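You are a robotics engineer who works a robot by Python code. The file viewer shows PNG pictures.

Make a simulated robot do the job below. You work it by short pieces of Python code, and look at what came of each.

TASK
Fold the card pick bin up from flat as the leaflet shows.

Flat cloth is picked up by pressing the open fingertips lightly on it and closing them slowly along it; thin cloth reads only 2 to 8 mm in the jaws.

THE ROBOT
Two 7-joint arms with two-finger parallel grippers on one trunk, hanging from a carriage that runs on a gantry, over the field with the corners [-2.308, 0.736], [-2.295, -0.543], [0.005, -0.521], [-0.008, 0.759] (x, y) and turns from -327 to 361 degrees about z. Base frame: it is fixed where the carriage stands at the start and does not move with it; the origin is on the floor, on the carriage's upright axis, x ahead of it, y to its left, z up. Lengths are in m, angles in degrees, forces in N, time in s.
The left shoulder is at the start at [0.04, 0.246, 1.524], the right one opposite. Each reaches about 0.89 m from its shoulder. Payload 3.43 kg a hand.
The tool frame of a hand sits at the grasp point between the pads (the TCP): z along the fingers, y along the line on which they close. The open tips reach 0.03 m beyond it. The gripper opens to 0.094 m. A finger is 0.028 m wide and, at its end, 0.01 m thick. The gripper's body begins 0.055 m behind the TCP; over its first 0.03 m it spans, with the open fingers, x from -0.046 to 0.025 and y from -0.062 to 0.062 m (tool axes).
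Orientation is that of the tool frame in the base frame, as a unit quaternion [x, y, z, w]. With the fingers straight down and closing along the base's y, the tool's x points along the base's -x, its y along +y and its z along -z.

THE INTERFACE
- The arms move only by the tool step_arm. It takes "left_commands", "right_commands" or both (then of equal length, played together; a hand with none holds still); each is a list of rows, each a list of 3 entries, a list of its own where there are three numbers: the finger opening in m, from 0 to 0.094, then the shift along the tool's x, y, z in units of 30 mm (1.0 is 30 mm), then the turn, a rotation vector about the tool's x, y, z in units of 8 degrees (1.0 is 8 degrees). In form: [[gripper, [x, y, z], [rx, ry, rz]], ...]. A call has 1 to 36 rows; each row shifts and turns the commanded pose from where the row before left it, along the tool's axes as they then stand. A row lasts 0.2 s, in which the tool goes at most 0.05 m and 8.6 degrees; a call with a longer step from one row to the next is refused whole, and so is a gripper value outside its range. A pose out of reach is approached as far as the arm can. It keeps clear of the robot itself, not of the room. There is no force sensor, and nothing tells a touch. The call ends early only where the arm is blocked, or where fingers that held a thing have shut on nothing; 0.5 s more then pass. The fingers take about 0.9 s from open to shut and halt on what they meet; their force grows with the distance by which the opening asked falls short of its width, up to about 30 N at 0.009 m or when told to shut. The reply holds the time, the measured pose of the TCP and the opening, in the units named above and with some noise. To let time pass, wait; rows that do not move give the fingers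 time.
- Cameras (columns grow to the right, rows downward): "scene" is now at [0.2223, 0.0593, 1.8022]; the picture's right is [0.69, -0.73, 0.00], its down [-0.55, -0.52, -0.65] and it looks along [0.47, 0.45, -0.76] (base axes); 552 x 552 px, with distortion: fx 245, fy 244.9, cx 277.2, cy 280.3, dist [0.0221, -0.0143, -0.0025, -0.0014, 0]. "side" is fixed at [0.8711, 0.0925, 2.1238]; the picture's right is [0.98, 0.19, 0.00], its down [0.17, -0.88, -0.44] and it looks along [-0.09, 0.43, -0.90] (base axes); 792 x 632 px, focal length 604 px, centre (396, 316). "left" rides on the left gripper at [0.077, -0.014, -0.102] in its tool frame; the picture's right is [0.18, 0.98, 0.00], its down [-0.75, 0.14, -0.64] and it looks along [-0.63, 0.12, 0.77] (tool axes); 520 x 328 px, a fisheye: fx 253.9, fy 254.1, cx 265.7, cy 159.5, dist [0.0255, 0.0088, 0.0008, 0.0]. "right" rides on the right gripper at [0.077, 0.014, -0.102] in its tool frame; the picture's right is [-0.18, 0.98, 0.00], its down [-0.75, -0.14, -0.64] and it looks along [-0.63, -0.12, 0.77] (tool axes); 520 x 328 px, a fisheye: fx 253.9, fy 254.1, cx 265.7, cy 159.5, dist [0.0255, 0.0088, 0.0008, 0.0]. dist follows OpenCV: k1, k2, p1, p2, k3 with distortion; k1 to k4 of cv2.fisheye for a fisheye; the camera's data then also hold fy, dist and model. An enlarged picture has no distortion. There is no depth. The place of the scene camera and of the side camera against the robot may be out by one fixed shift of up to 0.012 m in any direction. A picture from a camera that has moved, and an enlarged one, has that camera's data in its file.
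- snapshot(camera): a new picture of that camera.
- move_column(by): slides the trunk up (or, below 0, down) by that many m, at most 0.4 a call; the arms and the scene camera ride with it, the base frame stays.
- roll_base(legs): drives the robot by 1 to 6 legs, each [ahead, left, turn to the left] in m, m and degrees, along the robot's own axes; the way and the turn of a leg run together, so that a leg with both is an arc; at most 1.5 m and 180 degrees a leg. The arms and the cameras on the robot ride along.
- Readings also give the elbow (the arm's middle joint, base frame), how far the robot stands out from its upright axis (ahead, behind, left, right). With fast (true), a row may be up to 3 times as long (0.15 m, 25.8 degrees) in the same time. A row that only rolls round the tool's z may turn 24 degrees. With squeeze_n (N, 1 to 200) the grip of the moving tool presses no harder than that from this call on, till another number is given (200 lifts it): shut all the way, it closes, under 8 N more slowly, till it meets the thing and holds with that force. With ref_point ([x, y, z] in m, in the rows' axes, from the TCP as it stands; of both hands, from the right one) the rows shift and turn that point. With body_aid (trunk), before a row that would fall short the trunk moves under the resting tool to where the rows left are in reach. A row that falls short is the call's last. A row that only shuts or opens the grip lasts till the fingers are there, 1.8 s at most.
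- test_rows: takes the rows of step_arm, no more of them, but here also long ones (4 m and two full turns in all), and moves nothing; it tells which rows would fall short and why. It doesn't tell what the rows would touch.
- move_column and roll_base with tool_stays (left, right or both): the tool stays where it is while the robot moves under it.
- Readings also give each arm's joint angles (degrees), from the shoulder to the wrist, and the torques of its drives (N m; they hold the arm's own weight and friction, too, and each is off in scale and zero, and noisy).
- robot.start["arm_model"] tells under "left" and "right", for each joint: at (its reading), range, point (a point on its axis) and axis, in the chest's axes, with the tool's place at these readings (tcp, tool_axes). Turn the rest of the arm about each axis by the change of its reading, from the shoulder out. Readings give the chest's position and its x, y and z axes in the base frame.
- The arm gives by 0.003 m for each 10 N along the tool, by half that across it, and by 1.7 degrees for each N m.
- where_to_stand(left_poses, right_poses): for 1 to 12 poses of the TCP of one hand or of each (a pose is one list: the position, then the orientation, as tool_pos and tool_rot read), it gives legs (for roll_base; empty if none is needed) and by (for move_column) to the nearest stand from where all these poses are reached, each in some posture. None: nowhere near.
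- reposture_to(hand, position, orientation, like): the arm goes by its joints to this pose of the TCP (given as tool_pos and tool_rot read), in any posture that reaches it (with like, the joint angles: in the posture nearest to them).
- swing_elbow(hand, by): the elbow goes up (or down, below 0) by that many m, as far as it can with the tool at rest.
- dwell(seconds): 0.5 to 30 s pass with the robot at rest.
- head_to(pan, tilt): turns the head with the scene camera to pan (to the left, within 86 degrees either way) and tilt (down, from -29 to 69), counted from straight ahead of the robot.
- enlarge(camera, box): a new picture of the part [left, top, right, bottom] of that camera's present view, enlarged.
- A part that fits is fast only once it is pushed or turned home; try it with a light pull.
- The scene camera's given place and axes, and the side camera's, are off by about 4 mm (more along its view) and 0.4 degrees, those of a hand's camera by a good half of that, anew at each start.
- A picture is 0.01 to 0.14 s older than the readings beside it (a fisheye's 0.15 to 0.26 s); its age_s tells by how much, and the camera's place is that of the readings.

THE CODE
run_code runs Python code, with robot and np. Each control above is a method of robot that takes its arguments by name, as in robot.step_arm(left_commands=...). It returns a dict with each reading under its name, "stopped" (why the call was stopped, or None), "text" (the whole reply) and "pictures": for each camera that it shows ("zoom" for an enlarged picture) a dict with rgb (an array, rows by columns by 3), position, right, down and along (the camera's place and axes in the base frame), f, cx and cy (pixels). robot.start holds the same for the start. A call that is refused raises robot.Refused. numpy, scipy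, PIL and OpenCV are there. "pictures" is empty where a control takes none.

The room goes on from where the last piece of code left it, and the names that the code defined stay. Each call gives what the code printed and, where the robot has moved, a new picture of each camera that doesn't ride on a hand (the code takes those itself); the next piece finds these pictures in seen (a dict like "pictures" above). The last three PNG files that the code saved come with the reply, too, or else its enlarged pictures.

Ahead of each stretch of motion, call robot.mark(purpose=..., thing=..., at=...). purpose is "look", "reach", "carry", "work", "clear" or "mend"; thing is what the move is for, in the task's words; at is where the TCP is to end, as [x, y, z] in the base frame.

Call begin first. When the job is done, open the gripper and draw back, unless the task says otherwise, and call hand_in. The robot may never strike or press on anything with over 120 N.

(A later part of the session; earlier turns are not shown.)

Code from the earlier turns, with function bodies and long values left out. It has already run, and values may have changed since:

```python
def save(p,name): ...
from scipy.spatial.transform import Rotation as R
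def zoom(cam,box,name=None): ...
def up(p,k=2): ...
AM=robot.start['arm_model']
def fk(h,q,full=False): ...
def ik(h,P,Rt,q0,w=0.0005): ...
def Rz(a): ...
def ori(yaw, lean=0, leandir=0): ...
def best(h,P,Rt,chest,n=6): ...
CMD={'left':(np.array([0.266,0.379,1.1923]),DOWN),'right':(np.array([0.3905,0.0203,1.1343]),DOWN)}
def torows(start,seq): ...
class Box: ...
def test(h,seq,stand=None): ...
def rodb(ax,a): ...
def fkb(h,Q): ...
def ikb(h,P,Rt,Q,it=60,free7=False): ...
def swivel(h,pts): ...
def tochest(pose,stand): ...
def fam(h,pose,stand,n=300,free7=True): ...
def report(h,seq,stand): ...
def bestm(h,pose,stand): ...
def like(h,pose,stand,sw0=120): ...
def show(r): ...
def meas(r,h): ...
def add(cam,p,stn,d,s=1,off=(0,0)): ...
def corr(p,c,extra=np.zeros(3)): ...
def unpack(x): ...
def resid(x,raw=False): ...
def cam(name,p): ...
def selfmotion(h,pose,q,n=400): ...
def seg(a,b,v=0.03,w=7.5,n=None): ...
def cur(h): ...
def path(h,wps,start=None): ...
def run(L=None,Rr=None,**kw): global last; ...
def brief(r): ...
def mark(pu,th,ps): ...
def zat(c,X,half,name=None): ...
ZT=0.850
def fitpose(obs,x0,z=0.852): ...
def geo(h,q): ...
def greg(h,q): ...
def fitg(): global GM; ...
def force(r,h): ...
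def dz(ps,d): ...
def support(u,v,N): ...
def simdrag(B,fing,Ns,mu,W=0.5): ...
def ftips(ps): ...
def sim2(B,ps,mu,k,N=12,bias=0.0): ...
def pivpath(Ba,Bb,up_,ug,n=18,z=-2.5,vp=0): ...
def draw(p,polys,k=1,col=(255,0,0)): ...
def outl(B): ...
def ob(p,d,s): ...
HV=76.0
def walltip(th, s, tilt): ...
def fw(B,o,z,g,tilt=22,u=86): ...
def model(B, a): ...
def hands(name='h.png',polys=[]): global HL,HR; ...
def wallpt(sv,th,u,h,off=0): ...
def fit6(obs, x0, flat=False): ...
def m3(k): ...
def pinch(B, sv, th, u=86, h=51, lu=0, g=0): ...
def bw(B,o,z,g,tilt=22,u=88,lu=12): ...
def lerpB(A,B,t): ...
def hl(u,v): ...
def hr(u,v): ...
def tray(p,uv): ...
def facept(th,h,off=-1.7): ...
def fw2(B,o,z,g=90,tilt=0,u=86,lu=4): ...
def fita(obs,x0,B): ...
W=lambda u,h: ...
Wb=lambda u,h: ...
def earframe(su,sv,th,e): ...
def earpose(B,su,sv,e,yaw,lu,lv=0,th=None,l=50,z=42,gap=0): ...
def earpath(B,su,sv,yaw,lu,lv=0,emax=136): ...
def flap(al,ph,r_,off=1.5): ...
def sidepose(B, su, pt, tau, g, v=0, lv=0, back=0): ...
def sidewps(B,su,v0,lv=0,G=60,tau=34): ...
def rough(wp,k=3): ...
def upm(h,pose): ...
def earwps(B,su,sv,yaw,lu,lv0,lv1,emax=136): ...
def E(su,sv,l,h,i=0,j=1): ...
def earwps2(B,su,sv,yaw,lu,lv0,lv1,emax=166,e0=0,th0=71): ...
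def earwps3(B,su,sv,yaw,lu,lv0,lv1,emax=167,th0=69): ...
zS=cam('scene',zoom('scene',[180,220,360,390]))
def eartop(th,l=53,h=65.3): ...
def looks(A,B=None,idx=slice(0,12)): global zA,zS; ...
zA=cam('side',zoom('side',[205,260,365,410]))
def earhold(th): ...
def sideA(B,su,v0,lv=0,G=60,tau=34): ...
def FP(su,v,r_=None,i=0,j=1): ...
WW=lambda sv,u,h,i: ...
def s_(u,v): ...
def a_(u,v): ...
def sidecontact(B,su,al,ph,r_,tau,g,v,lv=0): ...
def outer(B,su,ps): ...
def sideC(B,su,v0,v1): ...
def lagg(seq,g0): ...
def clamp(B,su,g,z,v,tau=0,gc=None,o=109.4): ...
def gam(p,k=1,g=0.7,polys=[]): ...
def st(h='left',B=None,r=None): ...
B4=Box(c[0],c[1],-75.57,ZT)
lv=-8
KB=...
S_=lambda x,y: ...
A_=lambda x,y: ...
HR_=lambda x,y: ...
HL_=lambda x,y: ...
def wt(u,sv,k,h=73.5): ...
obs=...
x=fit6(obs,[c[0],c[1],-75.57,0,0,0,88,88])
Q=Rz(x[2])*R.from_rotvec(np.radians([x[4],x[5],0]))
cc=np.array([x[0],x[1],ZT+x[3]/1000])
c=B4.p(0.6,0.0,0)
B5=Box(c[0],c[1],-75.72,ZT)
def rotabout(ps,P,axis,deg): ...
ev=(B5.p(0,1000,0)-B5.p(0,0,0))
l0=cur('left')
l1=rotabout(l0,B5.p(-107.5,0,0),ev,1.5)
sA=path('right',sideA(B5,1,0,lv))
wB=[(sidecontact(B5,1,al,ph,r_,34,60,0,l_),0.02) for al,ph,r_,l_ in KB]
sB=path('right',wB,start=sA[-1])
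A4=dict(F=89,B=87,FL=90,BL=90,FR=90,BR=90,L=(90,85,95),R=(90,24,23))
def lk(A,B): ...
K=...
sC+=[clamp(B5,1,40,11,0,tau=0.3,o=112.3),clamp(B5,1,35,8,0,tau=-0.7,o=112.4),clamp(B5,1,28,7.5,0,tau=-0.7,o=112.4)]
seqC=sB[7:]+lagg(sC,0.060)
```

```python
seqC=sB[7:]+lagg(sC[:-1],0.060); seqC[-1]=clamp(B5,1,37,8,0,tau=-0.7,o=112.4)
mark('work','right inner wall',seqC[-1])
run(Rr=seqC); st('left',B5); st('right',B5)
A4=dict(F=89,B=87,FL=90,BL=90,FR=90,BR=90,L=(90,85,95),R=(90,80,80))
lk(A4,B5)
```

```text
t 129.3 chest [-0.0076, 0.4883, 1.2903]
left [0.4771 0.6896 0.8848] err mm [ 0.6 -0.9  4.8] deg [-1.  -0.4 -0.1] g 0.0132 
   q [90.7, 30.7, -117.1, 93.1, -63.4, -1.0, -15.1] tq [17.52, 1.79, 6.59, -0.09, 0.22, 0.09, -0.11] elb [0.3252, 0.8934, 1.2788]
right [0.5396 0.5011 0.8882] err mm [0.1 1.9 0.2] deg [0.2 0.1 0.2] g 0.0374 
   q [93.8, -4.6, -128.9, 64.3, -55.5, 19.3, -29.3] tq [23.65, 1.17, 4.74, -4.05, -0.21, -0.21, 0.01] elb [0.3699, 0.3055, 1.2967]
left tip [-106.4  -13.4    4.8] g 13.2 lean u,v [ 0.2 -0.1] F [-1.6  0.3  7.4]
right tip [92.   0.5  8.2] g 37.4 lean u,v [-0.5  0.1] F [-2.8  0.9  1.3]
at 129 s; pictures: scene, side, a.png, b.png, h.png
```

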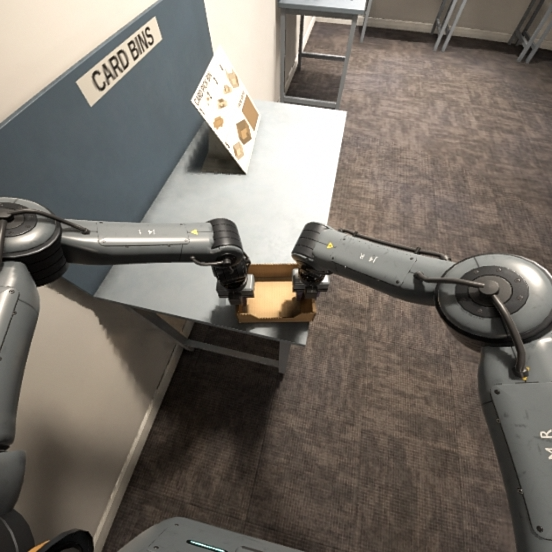

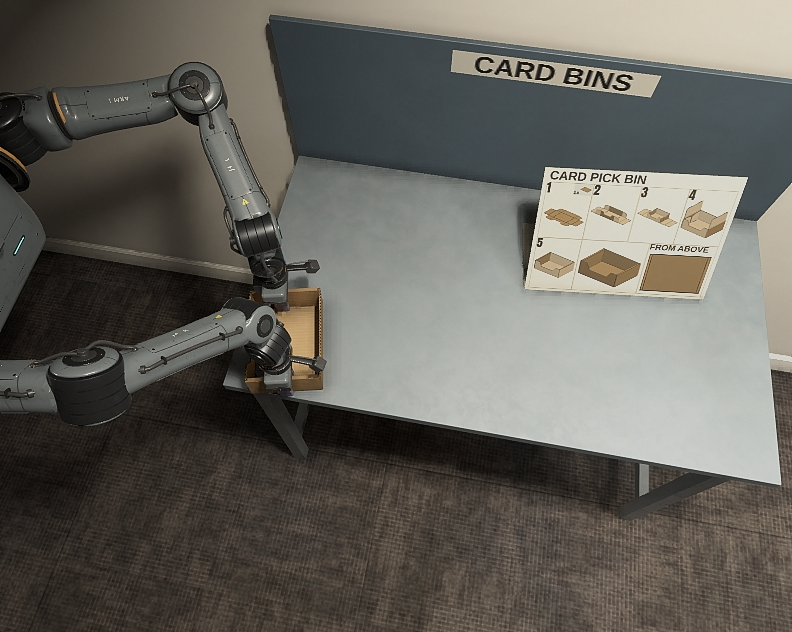

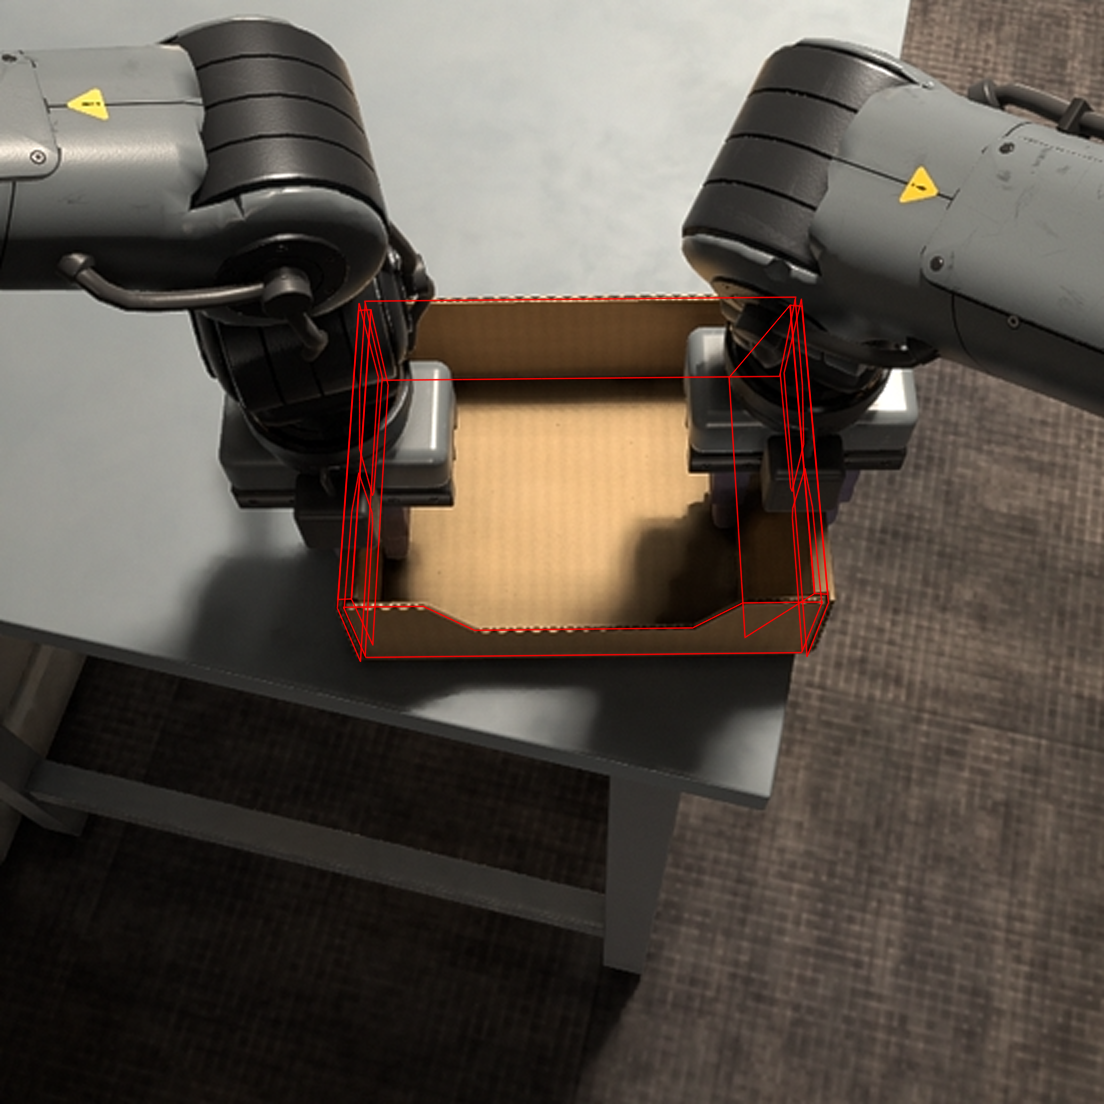

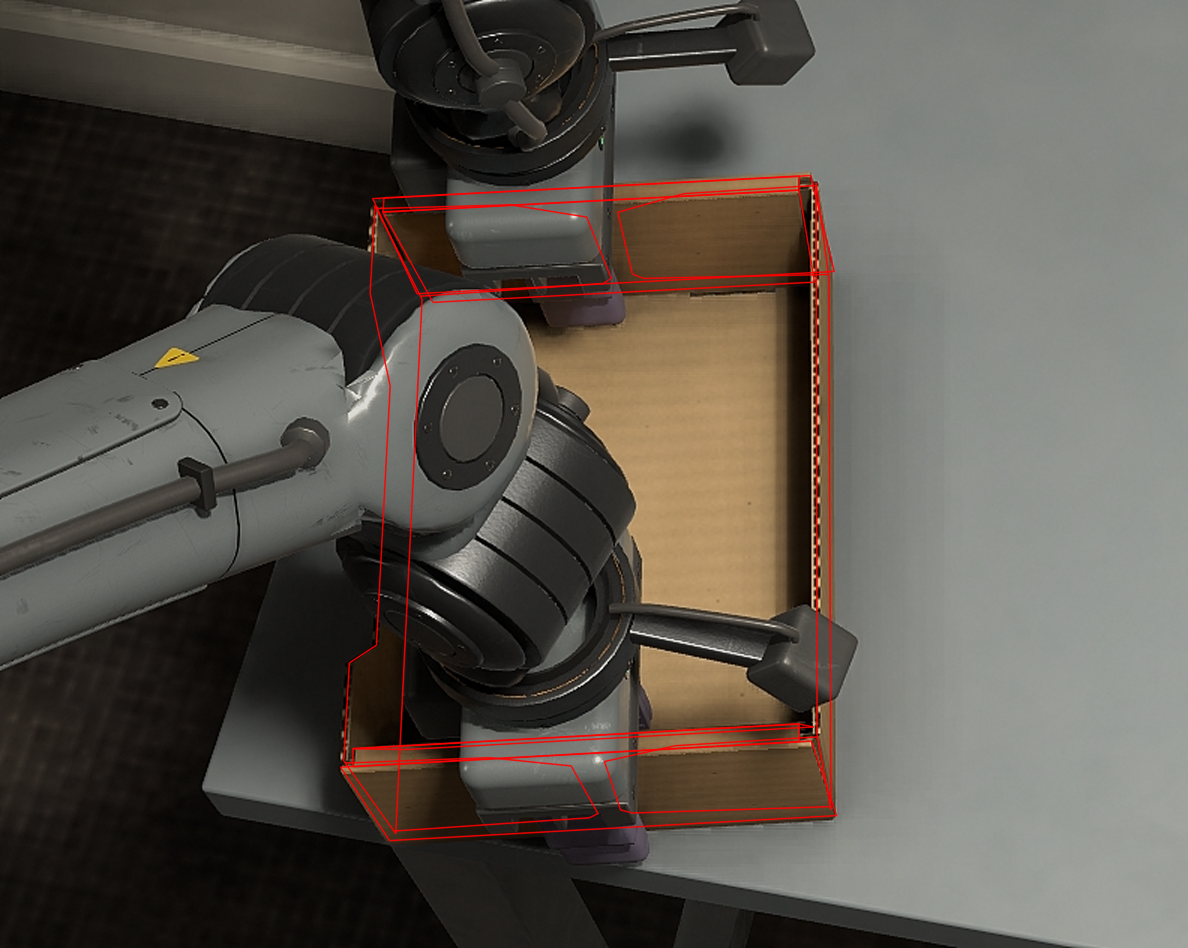

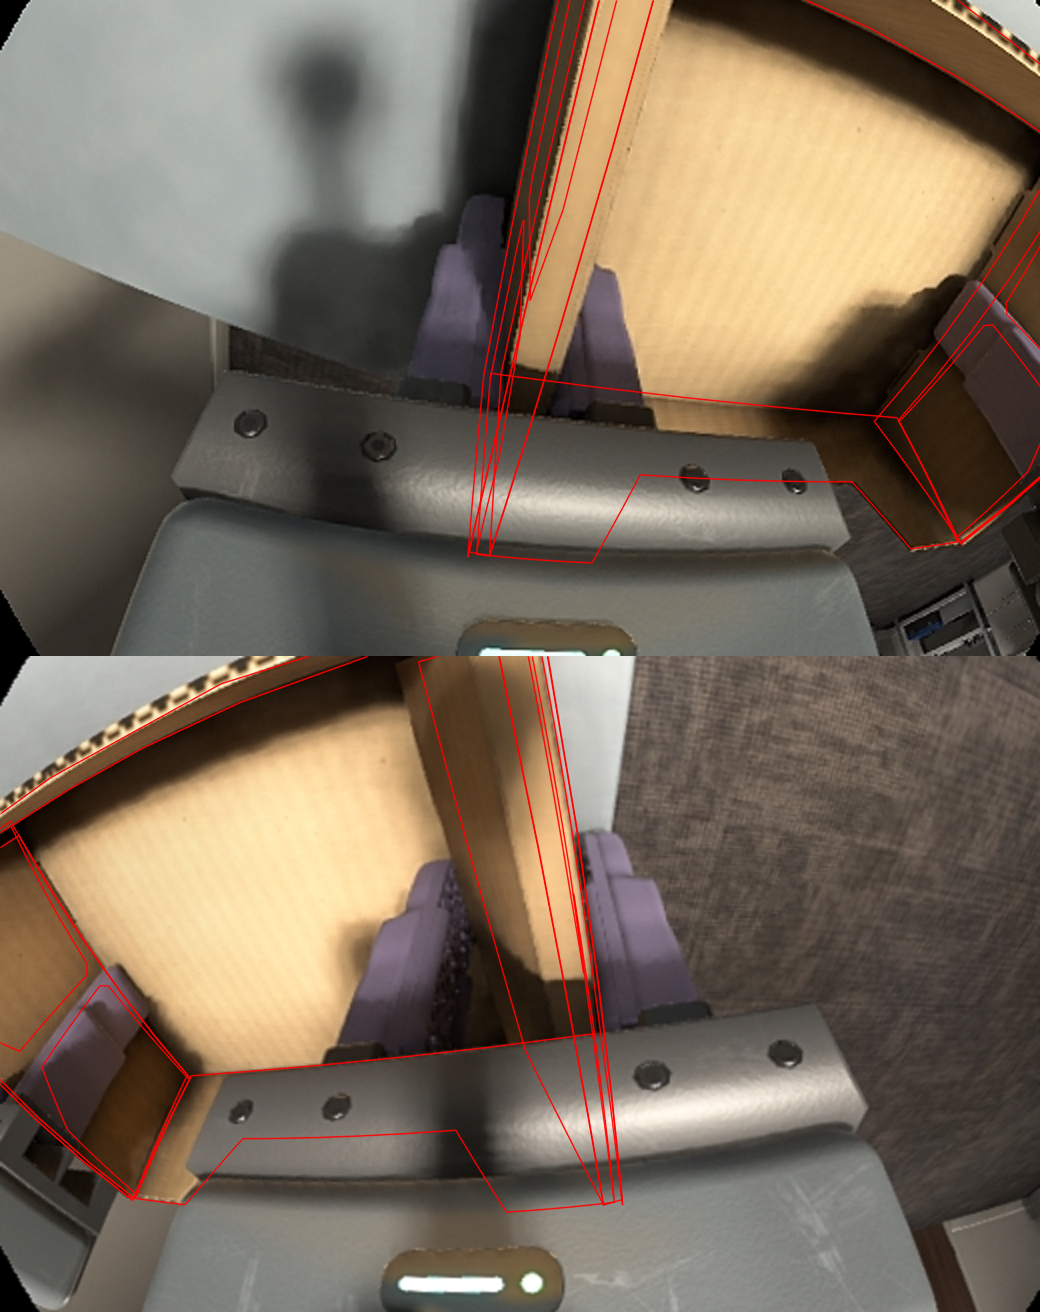

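```python
b1=clamp(B5,1,28,7.5,0,tau=-0.7,gc=32,o=112.8)
b2=clamp(B5,1,13.2,7.7,0,tau=0.8,gc=0,o=112.6)
mark('work','right inner wall tabs into slots',b2)
run(Rr=[b1,b2]); st('left',B5); st('right',B5)
z3=cam('left',zoom('left',[440,70,520,210])); save(gam(z3,2,.55),'a.png')
z4=cam('right',zoom('right',[0,80,110,230])); save(gam(z4,2,.6),'b.png')
z5=cam('scene',zat('scene',B5.p(95,-55,40),16)); save(gam(z5,1.6,.5),'c.png')
```

```text
t 130.2 chest [-0.0074, 0.4876, 1.2904]
left [0.4773 0.6865 0.8859] err mm [ 0.8 -4.   5.9] deg [-1.2 -0.4 -0.1] g 0.0132 
   q [90.6, 30.6, -117.0, 93.0, -63.3, -0.9, -15.1] tq [17.0, 3.41, 5.54, -0.37, -0.9, -0.15, -0.15] elb [0.3248, 0.8929, 1.2809]
right [0.5427 0.4872 0.8888] err mm [0.  0.4 1.1] deg [ 0.1 -0.1  0.2] g 0.0134 
   q [94.1, -1.9, -128.6, 65.9, -54.3, 19.1, -30.3] tq [23.47, 0.68, 4.27, -4.21, -0.15, -0.21, 0.03] elb [0.3749, 0.2893, 1.2967]
left tip [-103.3  -14.     5.9] g 13.2 lean u,v [-0.  -0.1] F [-0.5 -3.3  6.5]
right tip [105.5   0.2   8.8] g 13.4 lean u,v [ 0.9 -0.1] F [-3.1  0.9  2.7]
at 130 s; pictures: scene, side, a.png, b.png, c.png
```

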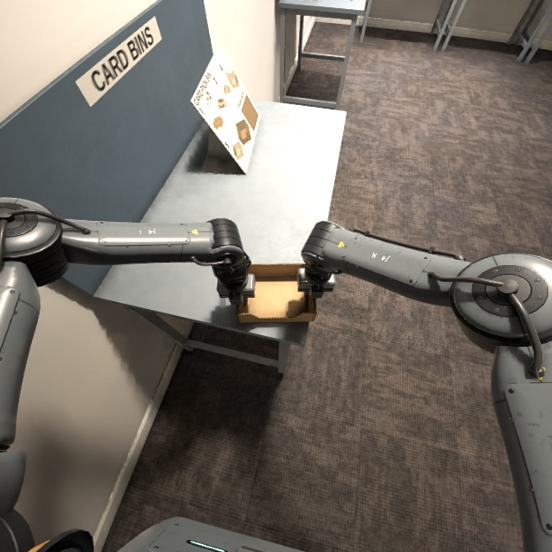

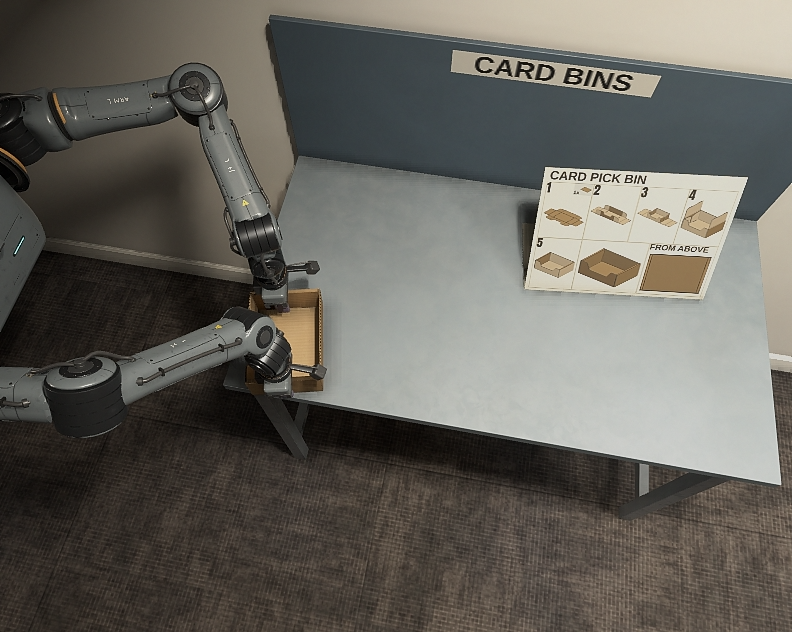

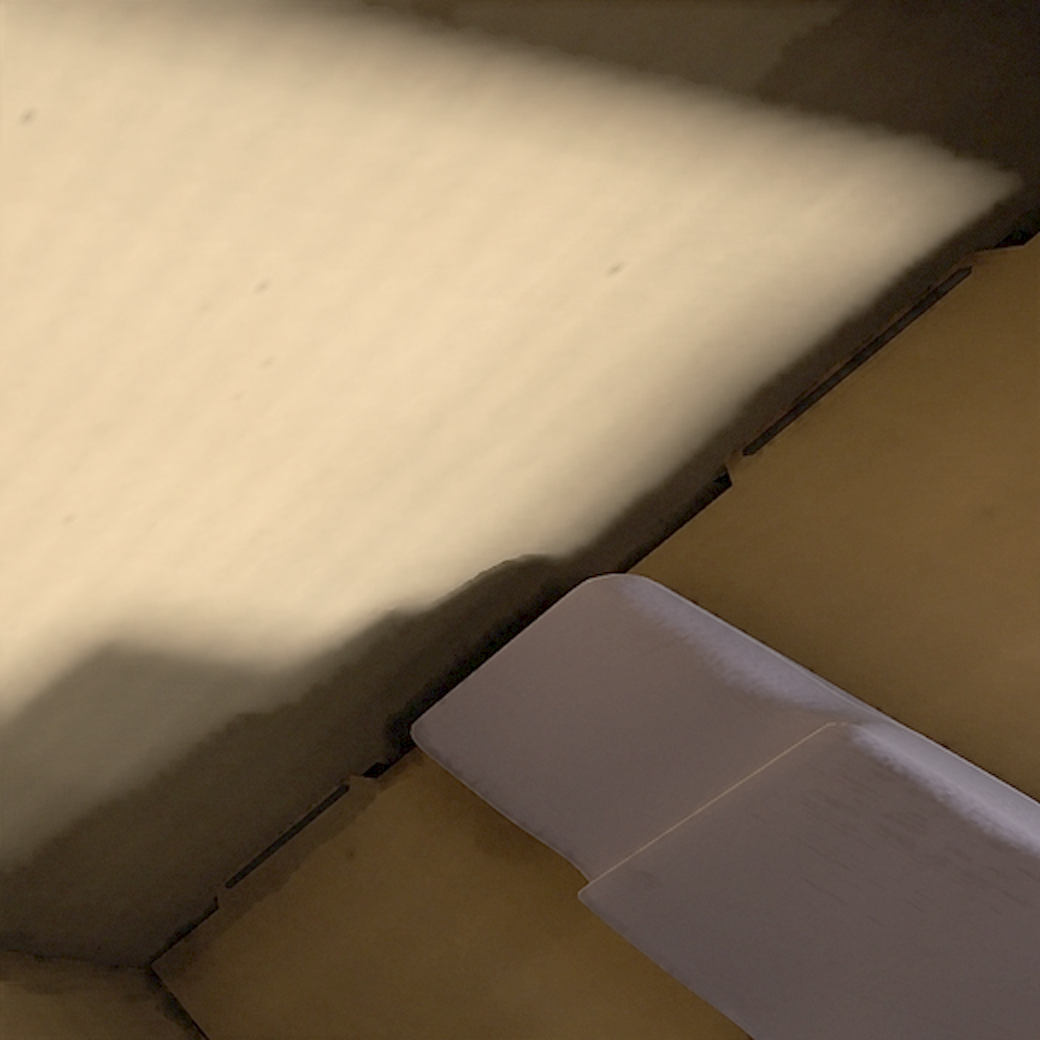

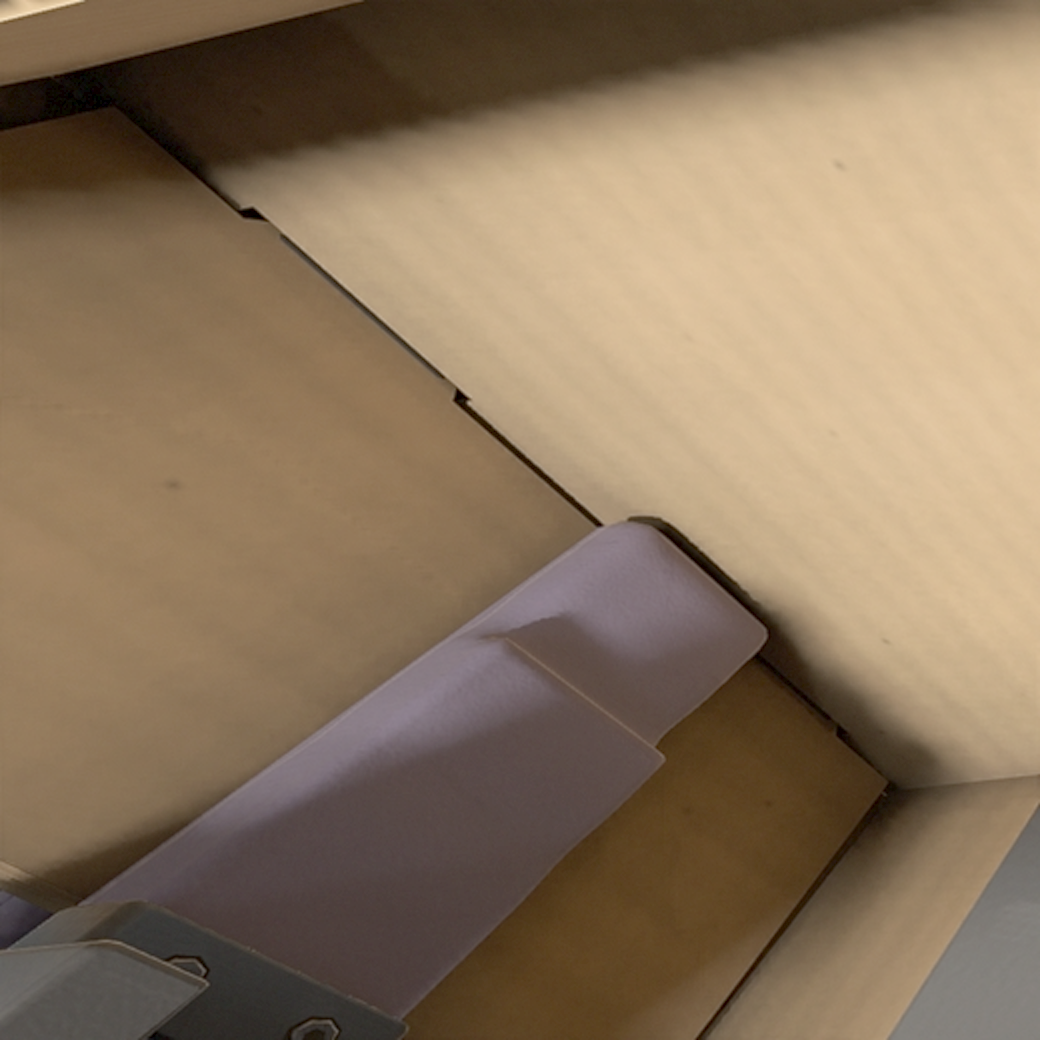

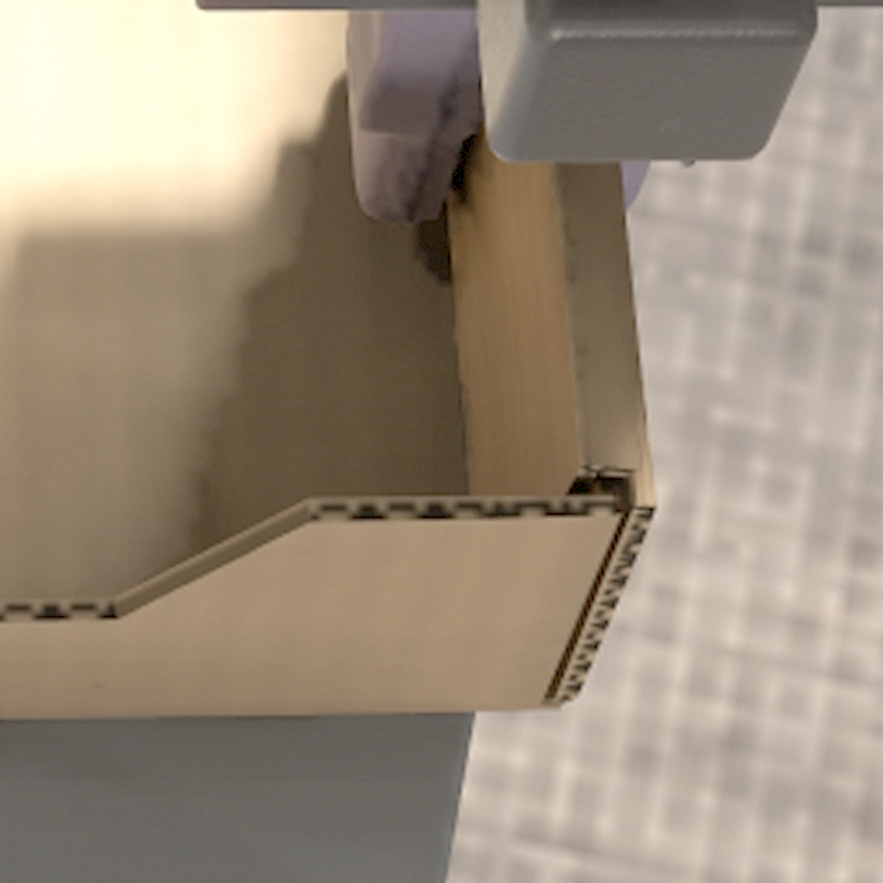

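```python
b3=clamp(B5,1,13.2,-2.5,0,tau=0.0,gc=0,o=111.6)
mark('work','right inner wall tabs into slots',b3)
run(Rr=seg(b2,b3,n=4),squeeze_n=14); st('left',B5); st('right',B5)
z3=cam('left',zoom('left',[440,70,520,210])); save(gam(z3,2,.55),'a.png')
z5=cam('scene',zat('scene',B5.p(95,-55,40),16)); save(gam(z5,1.6,.5),'c.png')
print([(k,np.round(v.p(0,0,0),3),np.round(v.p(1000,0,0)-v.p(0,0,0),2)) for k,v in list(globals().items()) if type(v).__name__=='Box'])
```

```text
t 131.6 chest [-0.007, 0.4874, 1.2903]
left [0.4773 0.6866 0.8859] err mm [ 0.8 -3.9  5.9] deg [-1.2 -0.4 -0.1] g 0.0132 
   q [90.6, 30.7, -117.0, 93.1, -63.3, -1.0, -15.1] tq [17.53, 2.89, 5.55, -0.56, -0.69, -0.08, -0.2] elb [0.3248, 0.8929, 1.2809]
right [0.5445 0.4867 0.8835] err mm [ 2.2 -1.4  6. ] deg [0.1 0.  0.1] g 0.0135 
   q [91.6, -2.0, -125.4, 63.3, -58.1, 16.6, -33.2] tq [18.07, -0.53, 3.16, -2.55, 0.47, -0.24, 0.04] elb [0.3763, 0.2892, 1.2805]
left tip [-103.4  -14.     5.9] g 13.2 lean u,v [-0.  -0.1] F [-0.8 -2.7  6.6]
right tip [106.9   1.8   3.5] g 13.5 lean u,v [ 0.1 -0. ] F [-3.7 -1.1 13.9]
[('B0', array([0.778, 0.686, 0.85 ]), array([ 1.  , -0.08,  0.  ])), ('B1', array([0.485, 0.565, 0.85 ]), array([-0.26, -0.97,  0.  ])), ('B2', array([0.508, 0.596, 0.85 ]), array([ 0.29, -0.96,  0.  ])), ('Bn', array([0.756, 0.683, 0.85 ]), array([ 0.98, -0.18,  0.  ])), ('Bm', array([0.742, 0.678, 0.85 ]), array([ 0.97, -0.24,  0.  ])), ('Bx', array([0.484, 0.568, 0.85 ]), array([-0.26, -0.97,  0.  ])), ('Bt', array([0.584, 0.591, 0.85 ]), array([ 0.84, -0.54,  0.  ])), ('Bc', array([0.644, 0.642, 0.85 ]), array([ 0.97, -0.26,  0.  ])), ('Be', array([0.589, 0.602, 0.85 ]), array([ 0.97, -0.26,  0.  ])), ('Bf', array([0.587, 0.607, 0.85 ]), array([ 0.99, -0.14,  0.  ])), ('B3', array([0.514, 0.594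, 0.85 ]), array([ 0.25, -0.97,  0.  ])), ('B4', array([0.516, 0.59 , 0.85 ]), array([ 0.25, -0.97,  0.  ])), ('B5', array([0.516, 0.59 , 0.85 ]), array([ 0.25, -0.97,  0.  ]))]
at 132 s; pictures: scene, side, a.png, c.png
```

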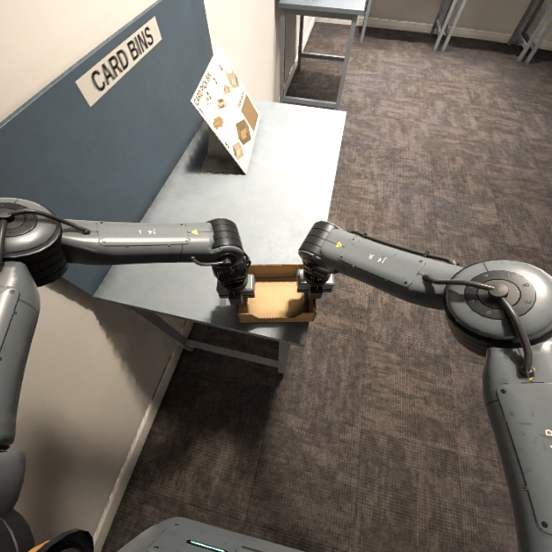

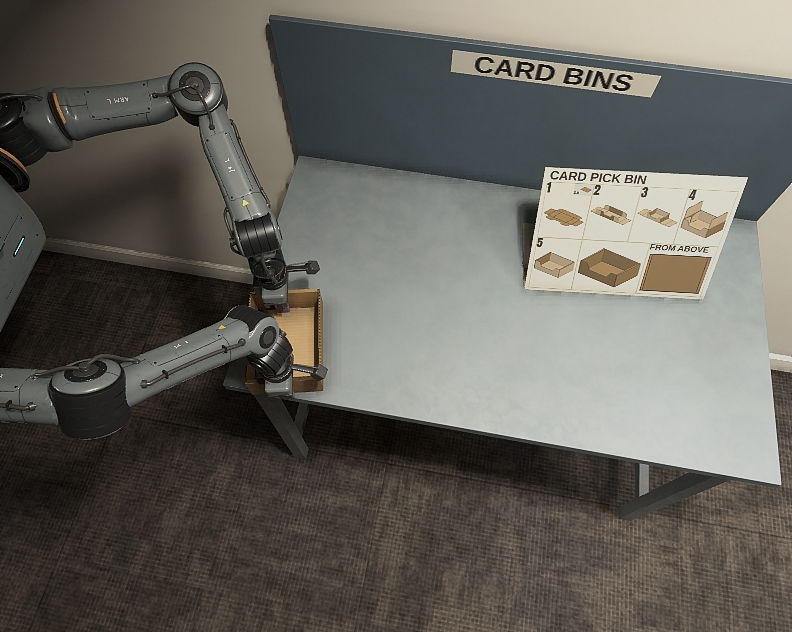

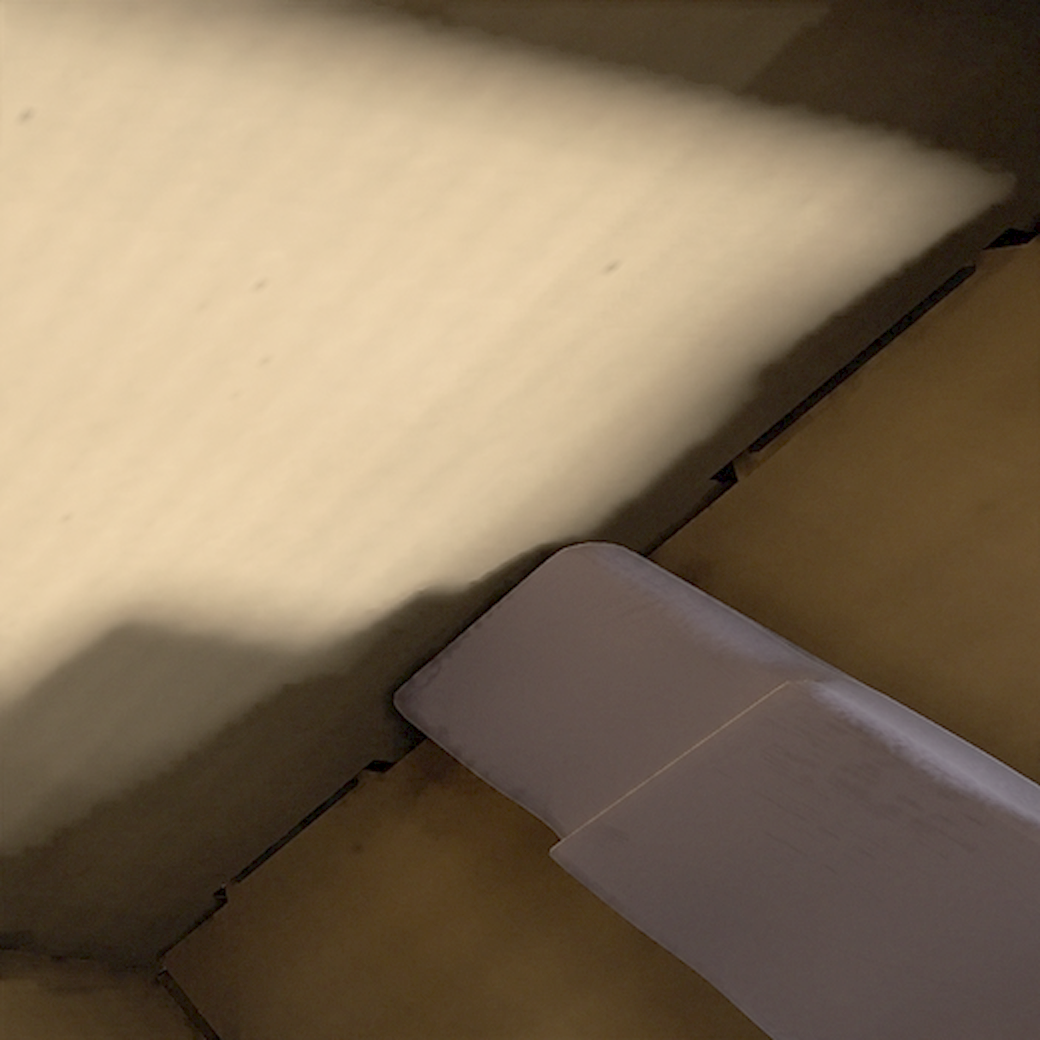

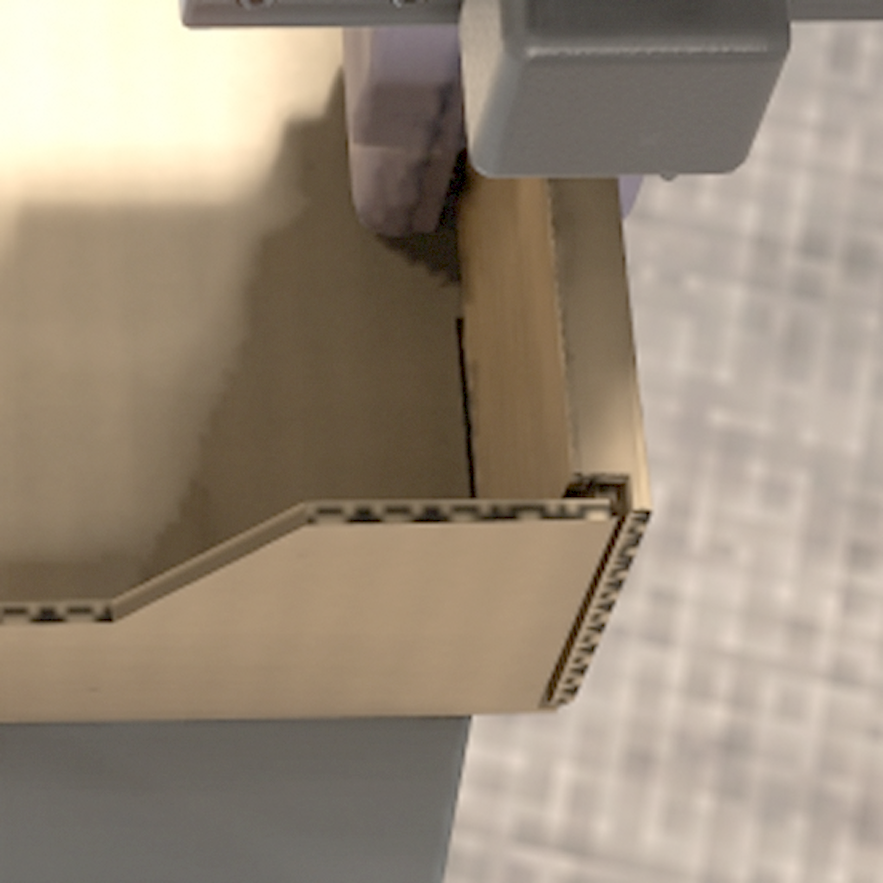

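```python
def sh(ps,d,g=None): return (ps[0]+np.array(d)/1000,ps[1],ps[2] if g is None else g/1000)
def test2(L,Rr): return robot.test_rows(left_commands=torows(CMD['left'],L),right_commands=torows(CMD['right'],Rr))['text']
l0=cur('left'); r0=cur('right')
for D in [(30,80),(20,70),(10,70),(20,55),(40,60)]:
    print(D,[upm('right',sh(r0,[D[0],D[1],z])) for z in (0,90)],[upm('left',sh(l0,[D[0],D[1],z])) for z in (0,90)])
D=(20,70)
def carry(p0,ex=(0,0)):
    e=np.array([ex[0],ex[1],0.]); d=np.array([D[0],D[1],0.])
    return [sh(p0,e+d*f+[0,0,z]) for f,z in [(0,8),(0.08,14),(0.3,17),(0.6,17),(0.87,14),(1,9),(1,3.5)]]
cl=carry(l0,(0.5,-2)); cr=carry(r0)
print(test2(cl+[sh(cl[-1],[0,0,90])],cr+[sh(cr[-1],[0,0,90])]))
print(AM['right']['range'])
```

```text
(30, 80) ['X', '5/42'] ['24/86', '19/93']
(20, 70) ['4/37', '10/44'] ['24/88', '20/96']
(10, 70) ['7/37', '12/50'] ['24/91', '20/98']
(20, 55) ['8/36', '13/51'] ['24/88', '20/96']
(40, 60) ['2/37', '7/42'] ['24/83', '20/91']
every row is in reach
[[-66.0, 170.0], [-23.0, 147.0], [-147.0, 147.0], [2.0, 144.0], [-84.0, 84.0], [-115.0, 115.0], [-172.0, 172.0]]
at 132 s; pictures: scene, side
```

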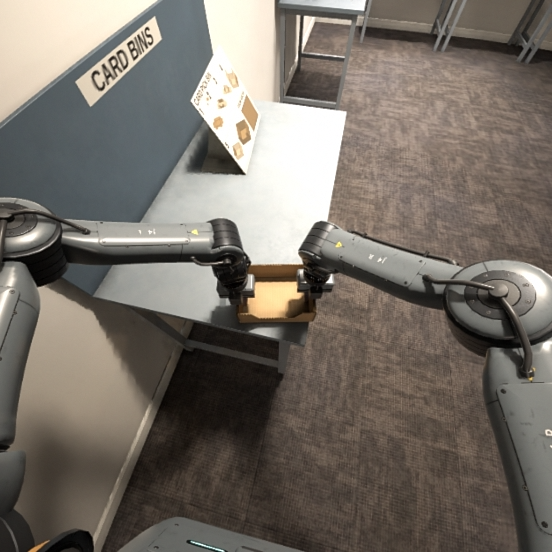

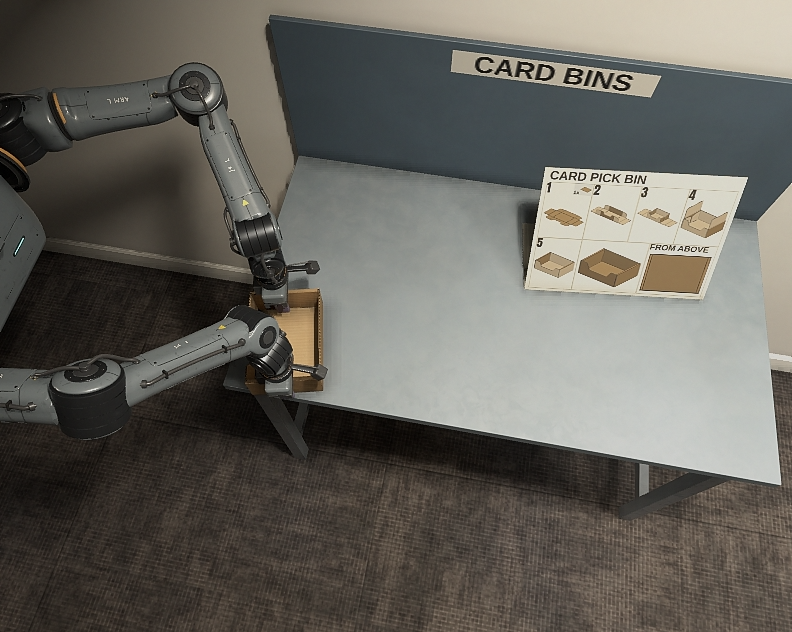

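```python
D=(15,55)
def carry(p0,ex=(0,0)):
    e=np.array([ex[0],ex[1],0.]); d=np.array([D[0],D[1],0.])
    return [sh(p0,e+d*f+[0,0,z]) for f,z in [(0,8),(0.12,14),(0.48,16),(0.85,14),(1,9),(1,4)]]
cl=carry(l0,(0.5,-2)); cr=carry(r0)
mark('carry','card pick bin',cr[-1])
run(L=cl,Rr=cr)
c=B5.p(1.2,0,0)+np.array([D[0],D[1],0])/1000; B6=Box(c[0],c[1],-75.65,ZT)
st('left',B6); st('right',B6)
if not last['stopped']:
    ol=sh(cl[-1],[0,0,1.5],22); or_=sh(cr[-1],[0,0,1.5],22)
    mark('clear','card pick bin',or_)
    run(L=[ol],Rr=[or_]); st('left',B6); st('right',B6)
z3=cam('left',zoom('left',[440,70,520,210])); save(gam(z3,2,.55),'a.png')
z4=cam('right',zoom('right',[0,80,110,230])); save(gam(z4,2,.6),'b.png')
A4=dict(F=89,B=87,FL=90,BL=90,FR=90,BR=90,L=(90,87,93),R=(90,87,93))
zS=cam('scene',zoom('scene',[200,235,320,345])); save(draw(zS,model(B6,A4),2),'c.png')
```

```text
t 133.5 chest [-0.0079, 0.4879, 1.2899]
left [0.491  0.7431 0.8852] err mm [-1.  -0.4  1.2] deg [-0.8 -0.4 -0.2] g 0.0132 
   q [91.4, 35.9, -118.3, 90.4, -62.9, 0.6, -22.9] tq [19.89, 0.52, 8.78, -0.52, 0.99, 0.04, -0.07] elb [0.3107, 0.921, 1.28]
right [0.5559 0.5425 0.8839] err mm [-1.4 -0.6  2.4] deg [-0.   0.2  0.1] g 0.0133 
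   q [87.3, -13.9, -125.8, 44.5, -62.0, 22.4, -38.0] tq [22.01, -1.21, 4.26, -3.63, 0.71, 0.24, -0.09] elb [0.3554, 0.356, 1.256]
left tip [-106.6  -14.7    5.2] g 13.2 lean u,v [ 0.4 -0.2] F [-3.4  2.2  3.6]
right tip [104.   -1.8   3.9] g 13.3 lean u,v [0.  0.2] F [-2.5 -2.3  4.1]
t 135.4 chest [-0.0078, 0.4881, 1.29]
left [0.4921 0.7431 0.8854] err mm [ 0.1 -0.4 -0.1] deg [-0.8 -0.4 -0.2] g 0.0221 
   q [91.6, 35.8, -118.2, 90.3, -63.1, 0.8, -22.8] tq [20.5, 1.34, 7.89, -0.87, -0.11, 0.26, -0.11] elb [0.3092, 0.9194, 1.2829]
right [0.5573 0.5434 0.8846] err mm [-0.   0.3  1.6] deg [-0.   0.1  0.1] g 0.0216 
   q [87.3, -14.1, -126.0, 44.0, -62.0, 22.7, -38.1] tq [24.15, -0.75, 3.95, -4.16, 0.09, 0.11, -0.07] elb [0.3567, 0.3579, 1.2569]
left tip [-106.3  -13.7    5.4] g 22.1 lean u,v [ 0.4 -0.2] F [-0.8 -0.5  0.4]
right tip [103.5  -0.1   4.6] g 21.6 lean u,v [0.  0.1] F [-2.  -0.2 -0.2]
at 135 s; pictures: scene, side, a.png, b.png, c.png
```

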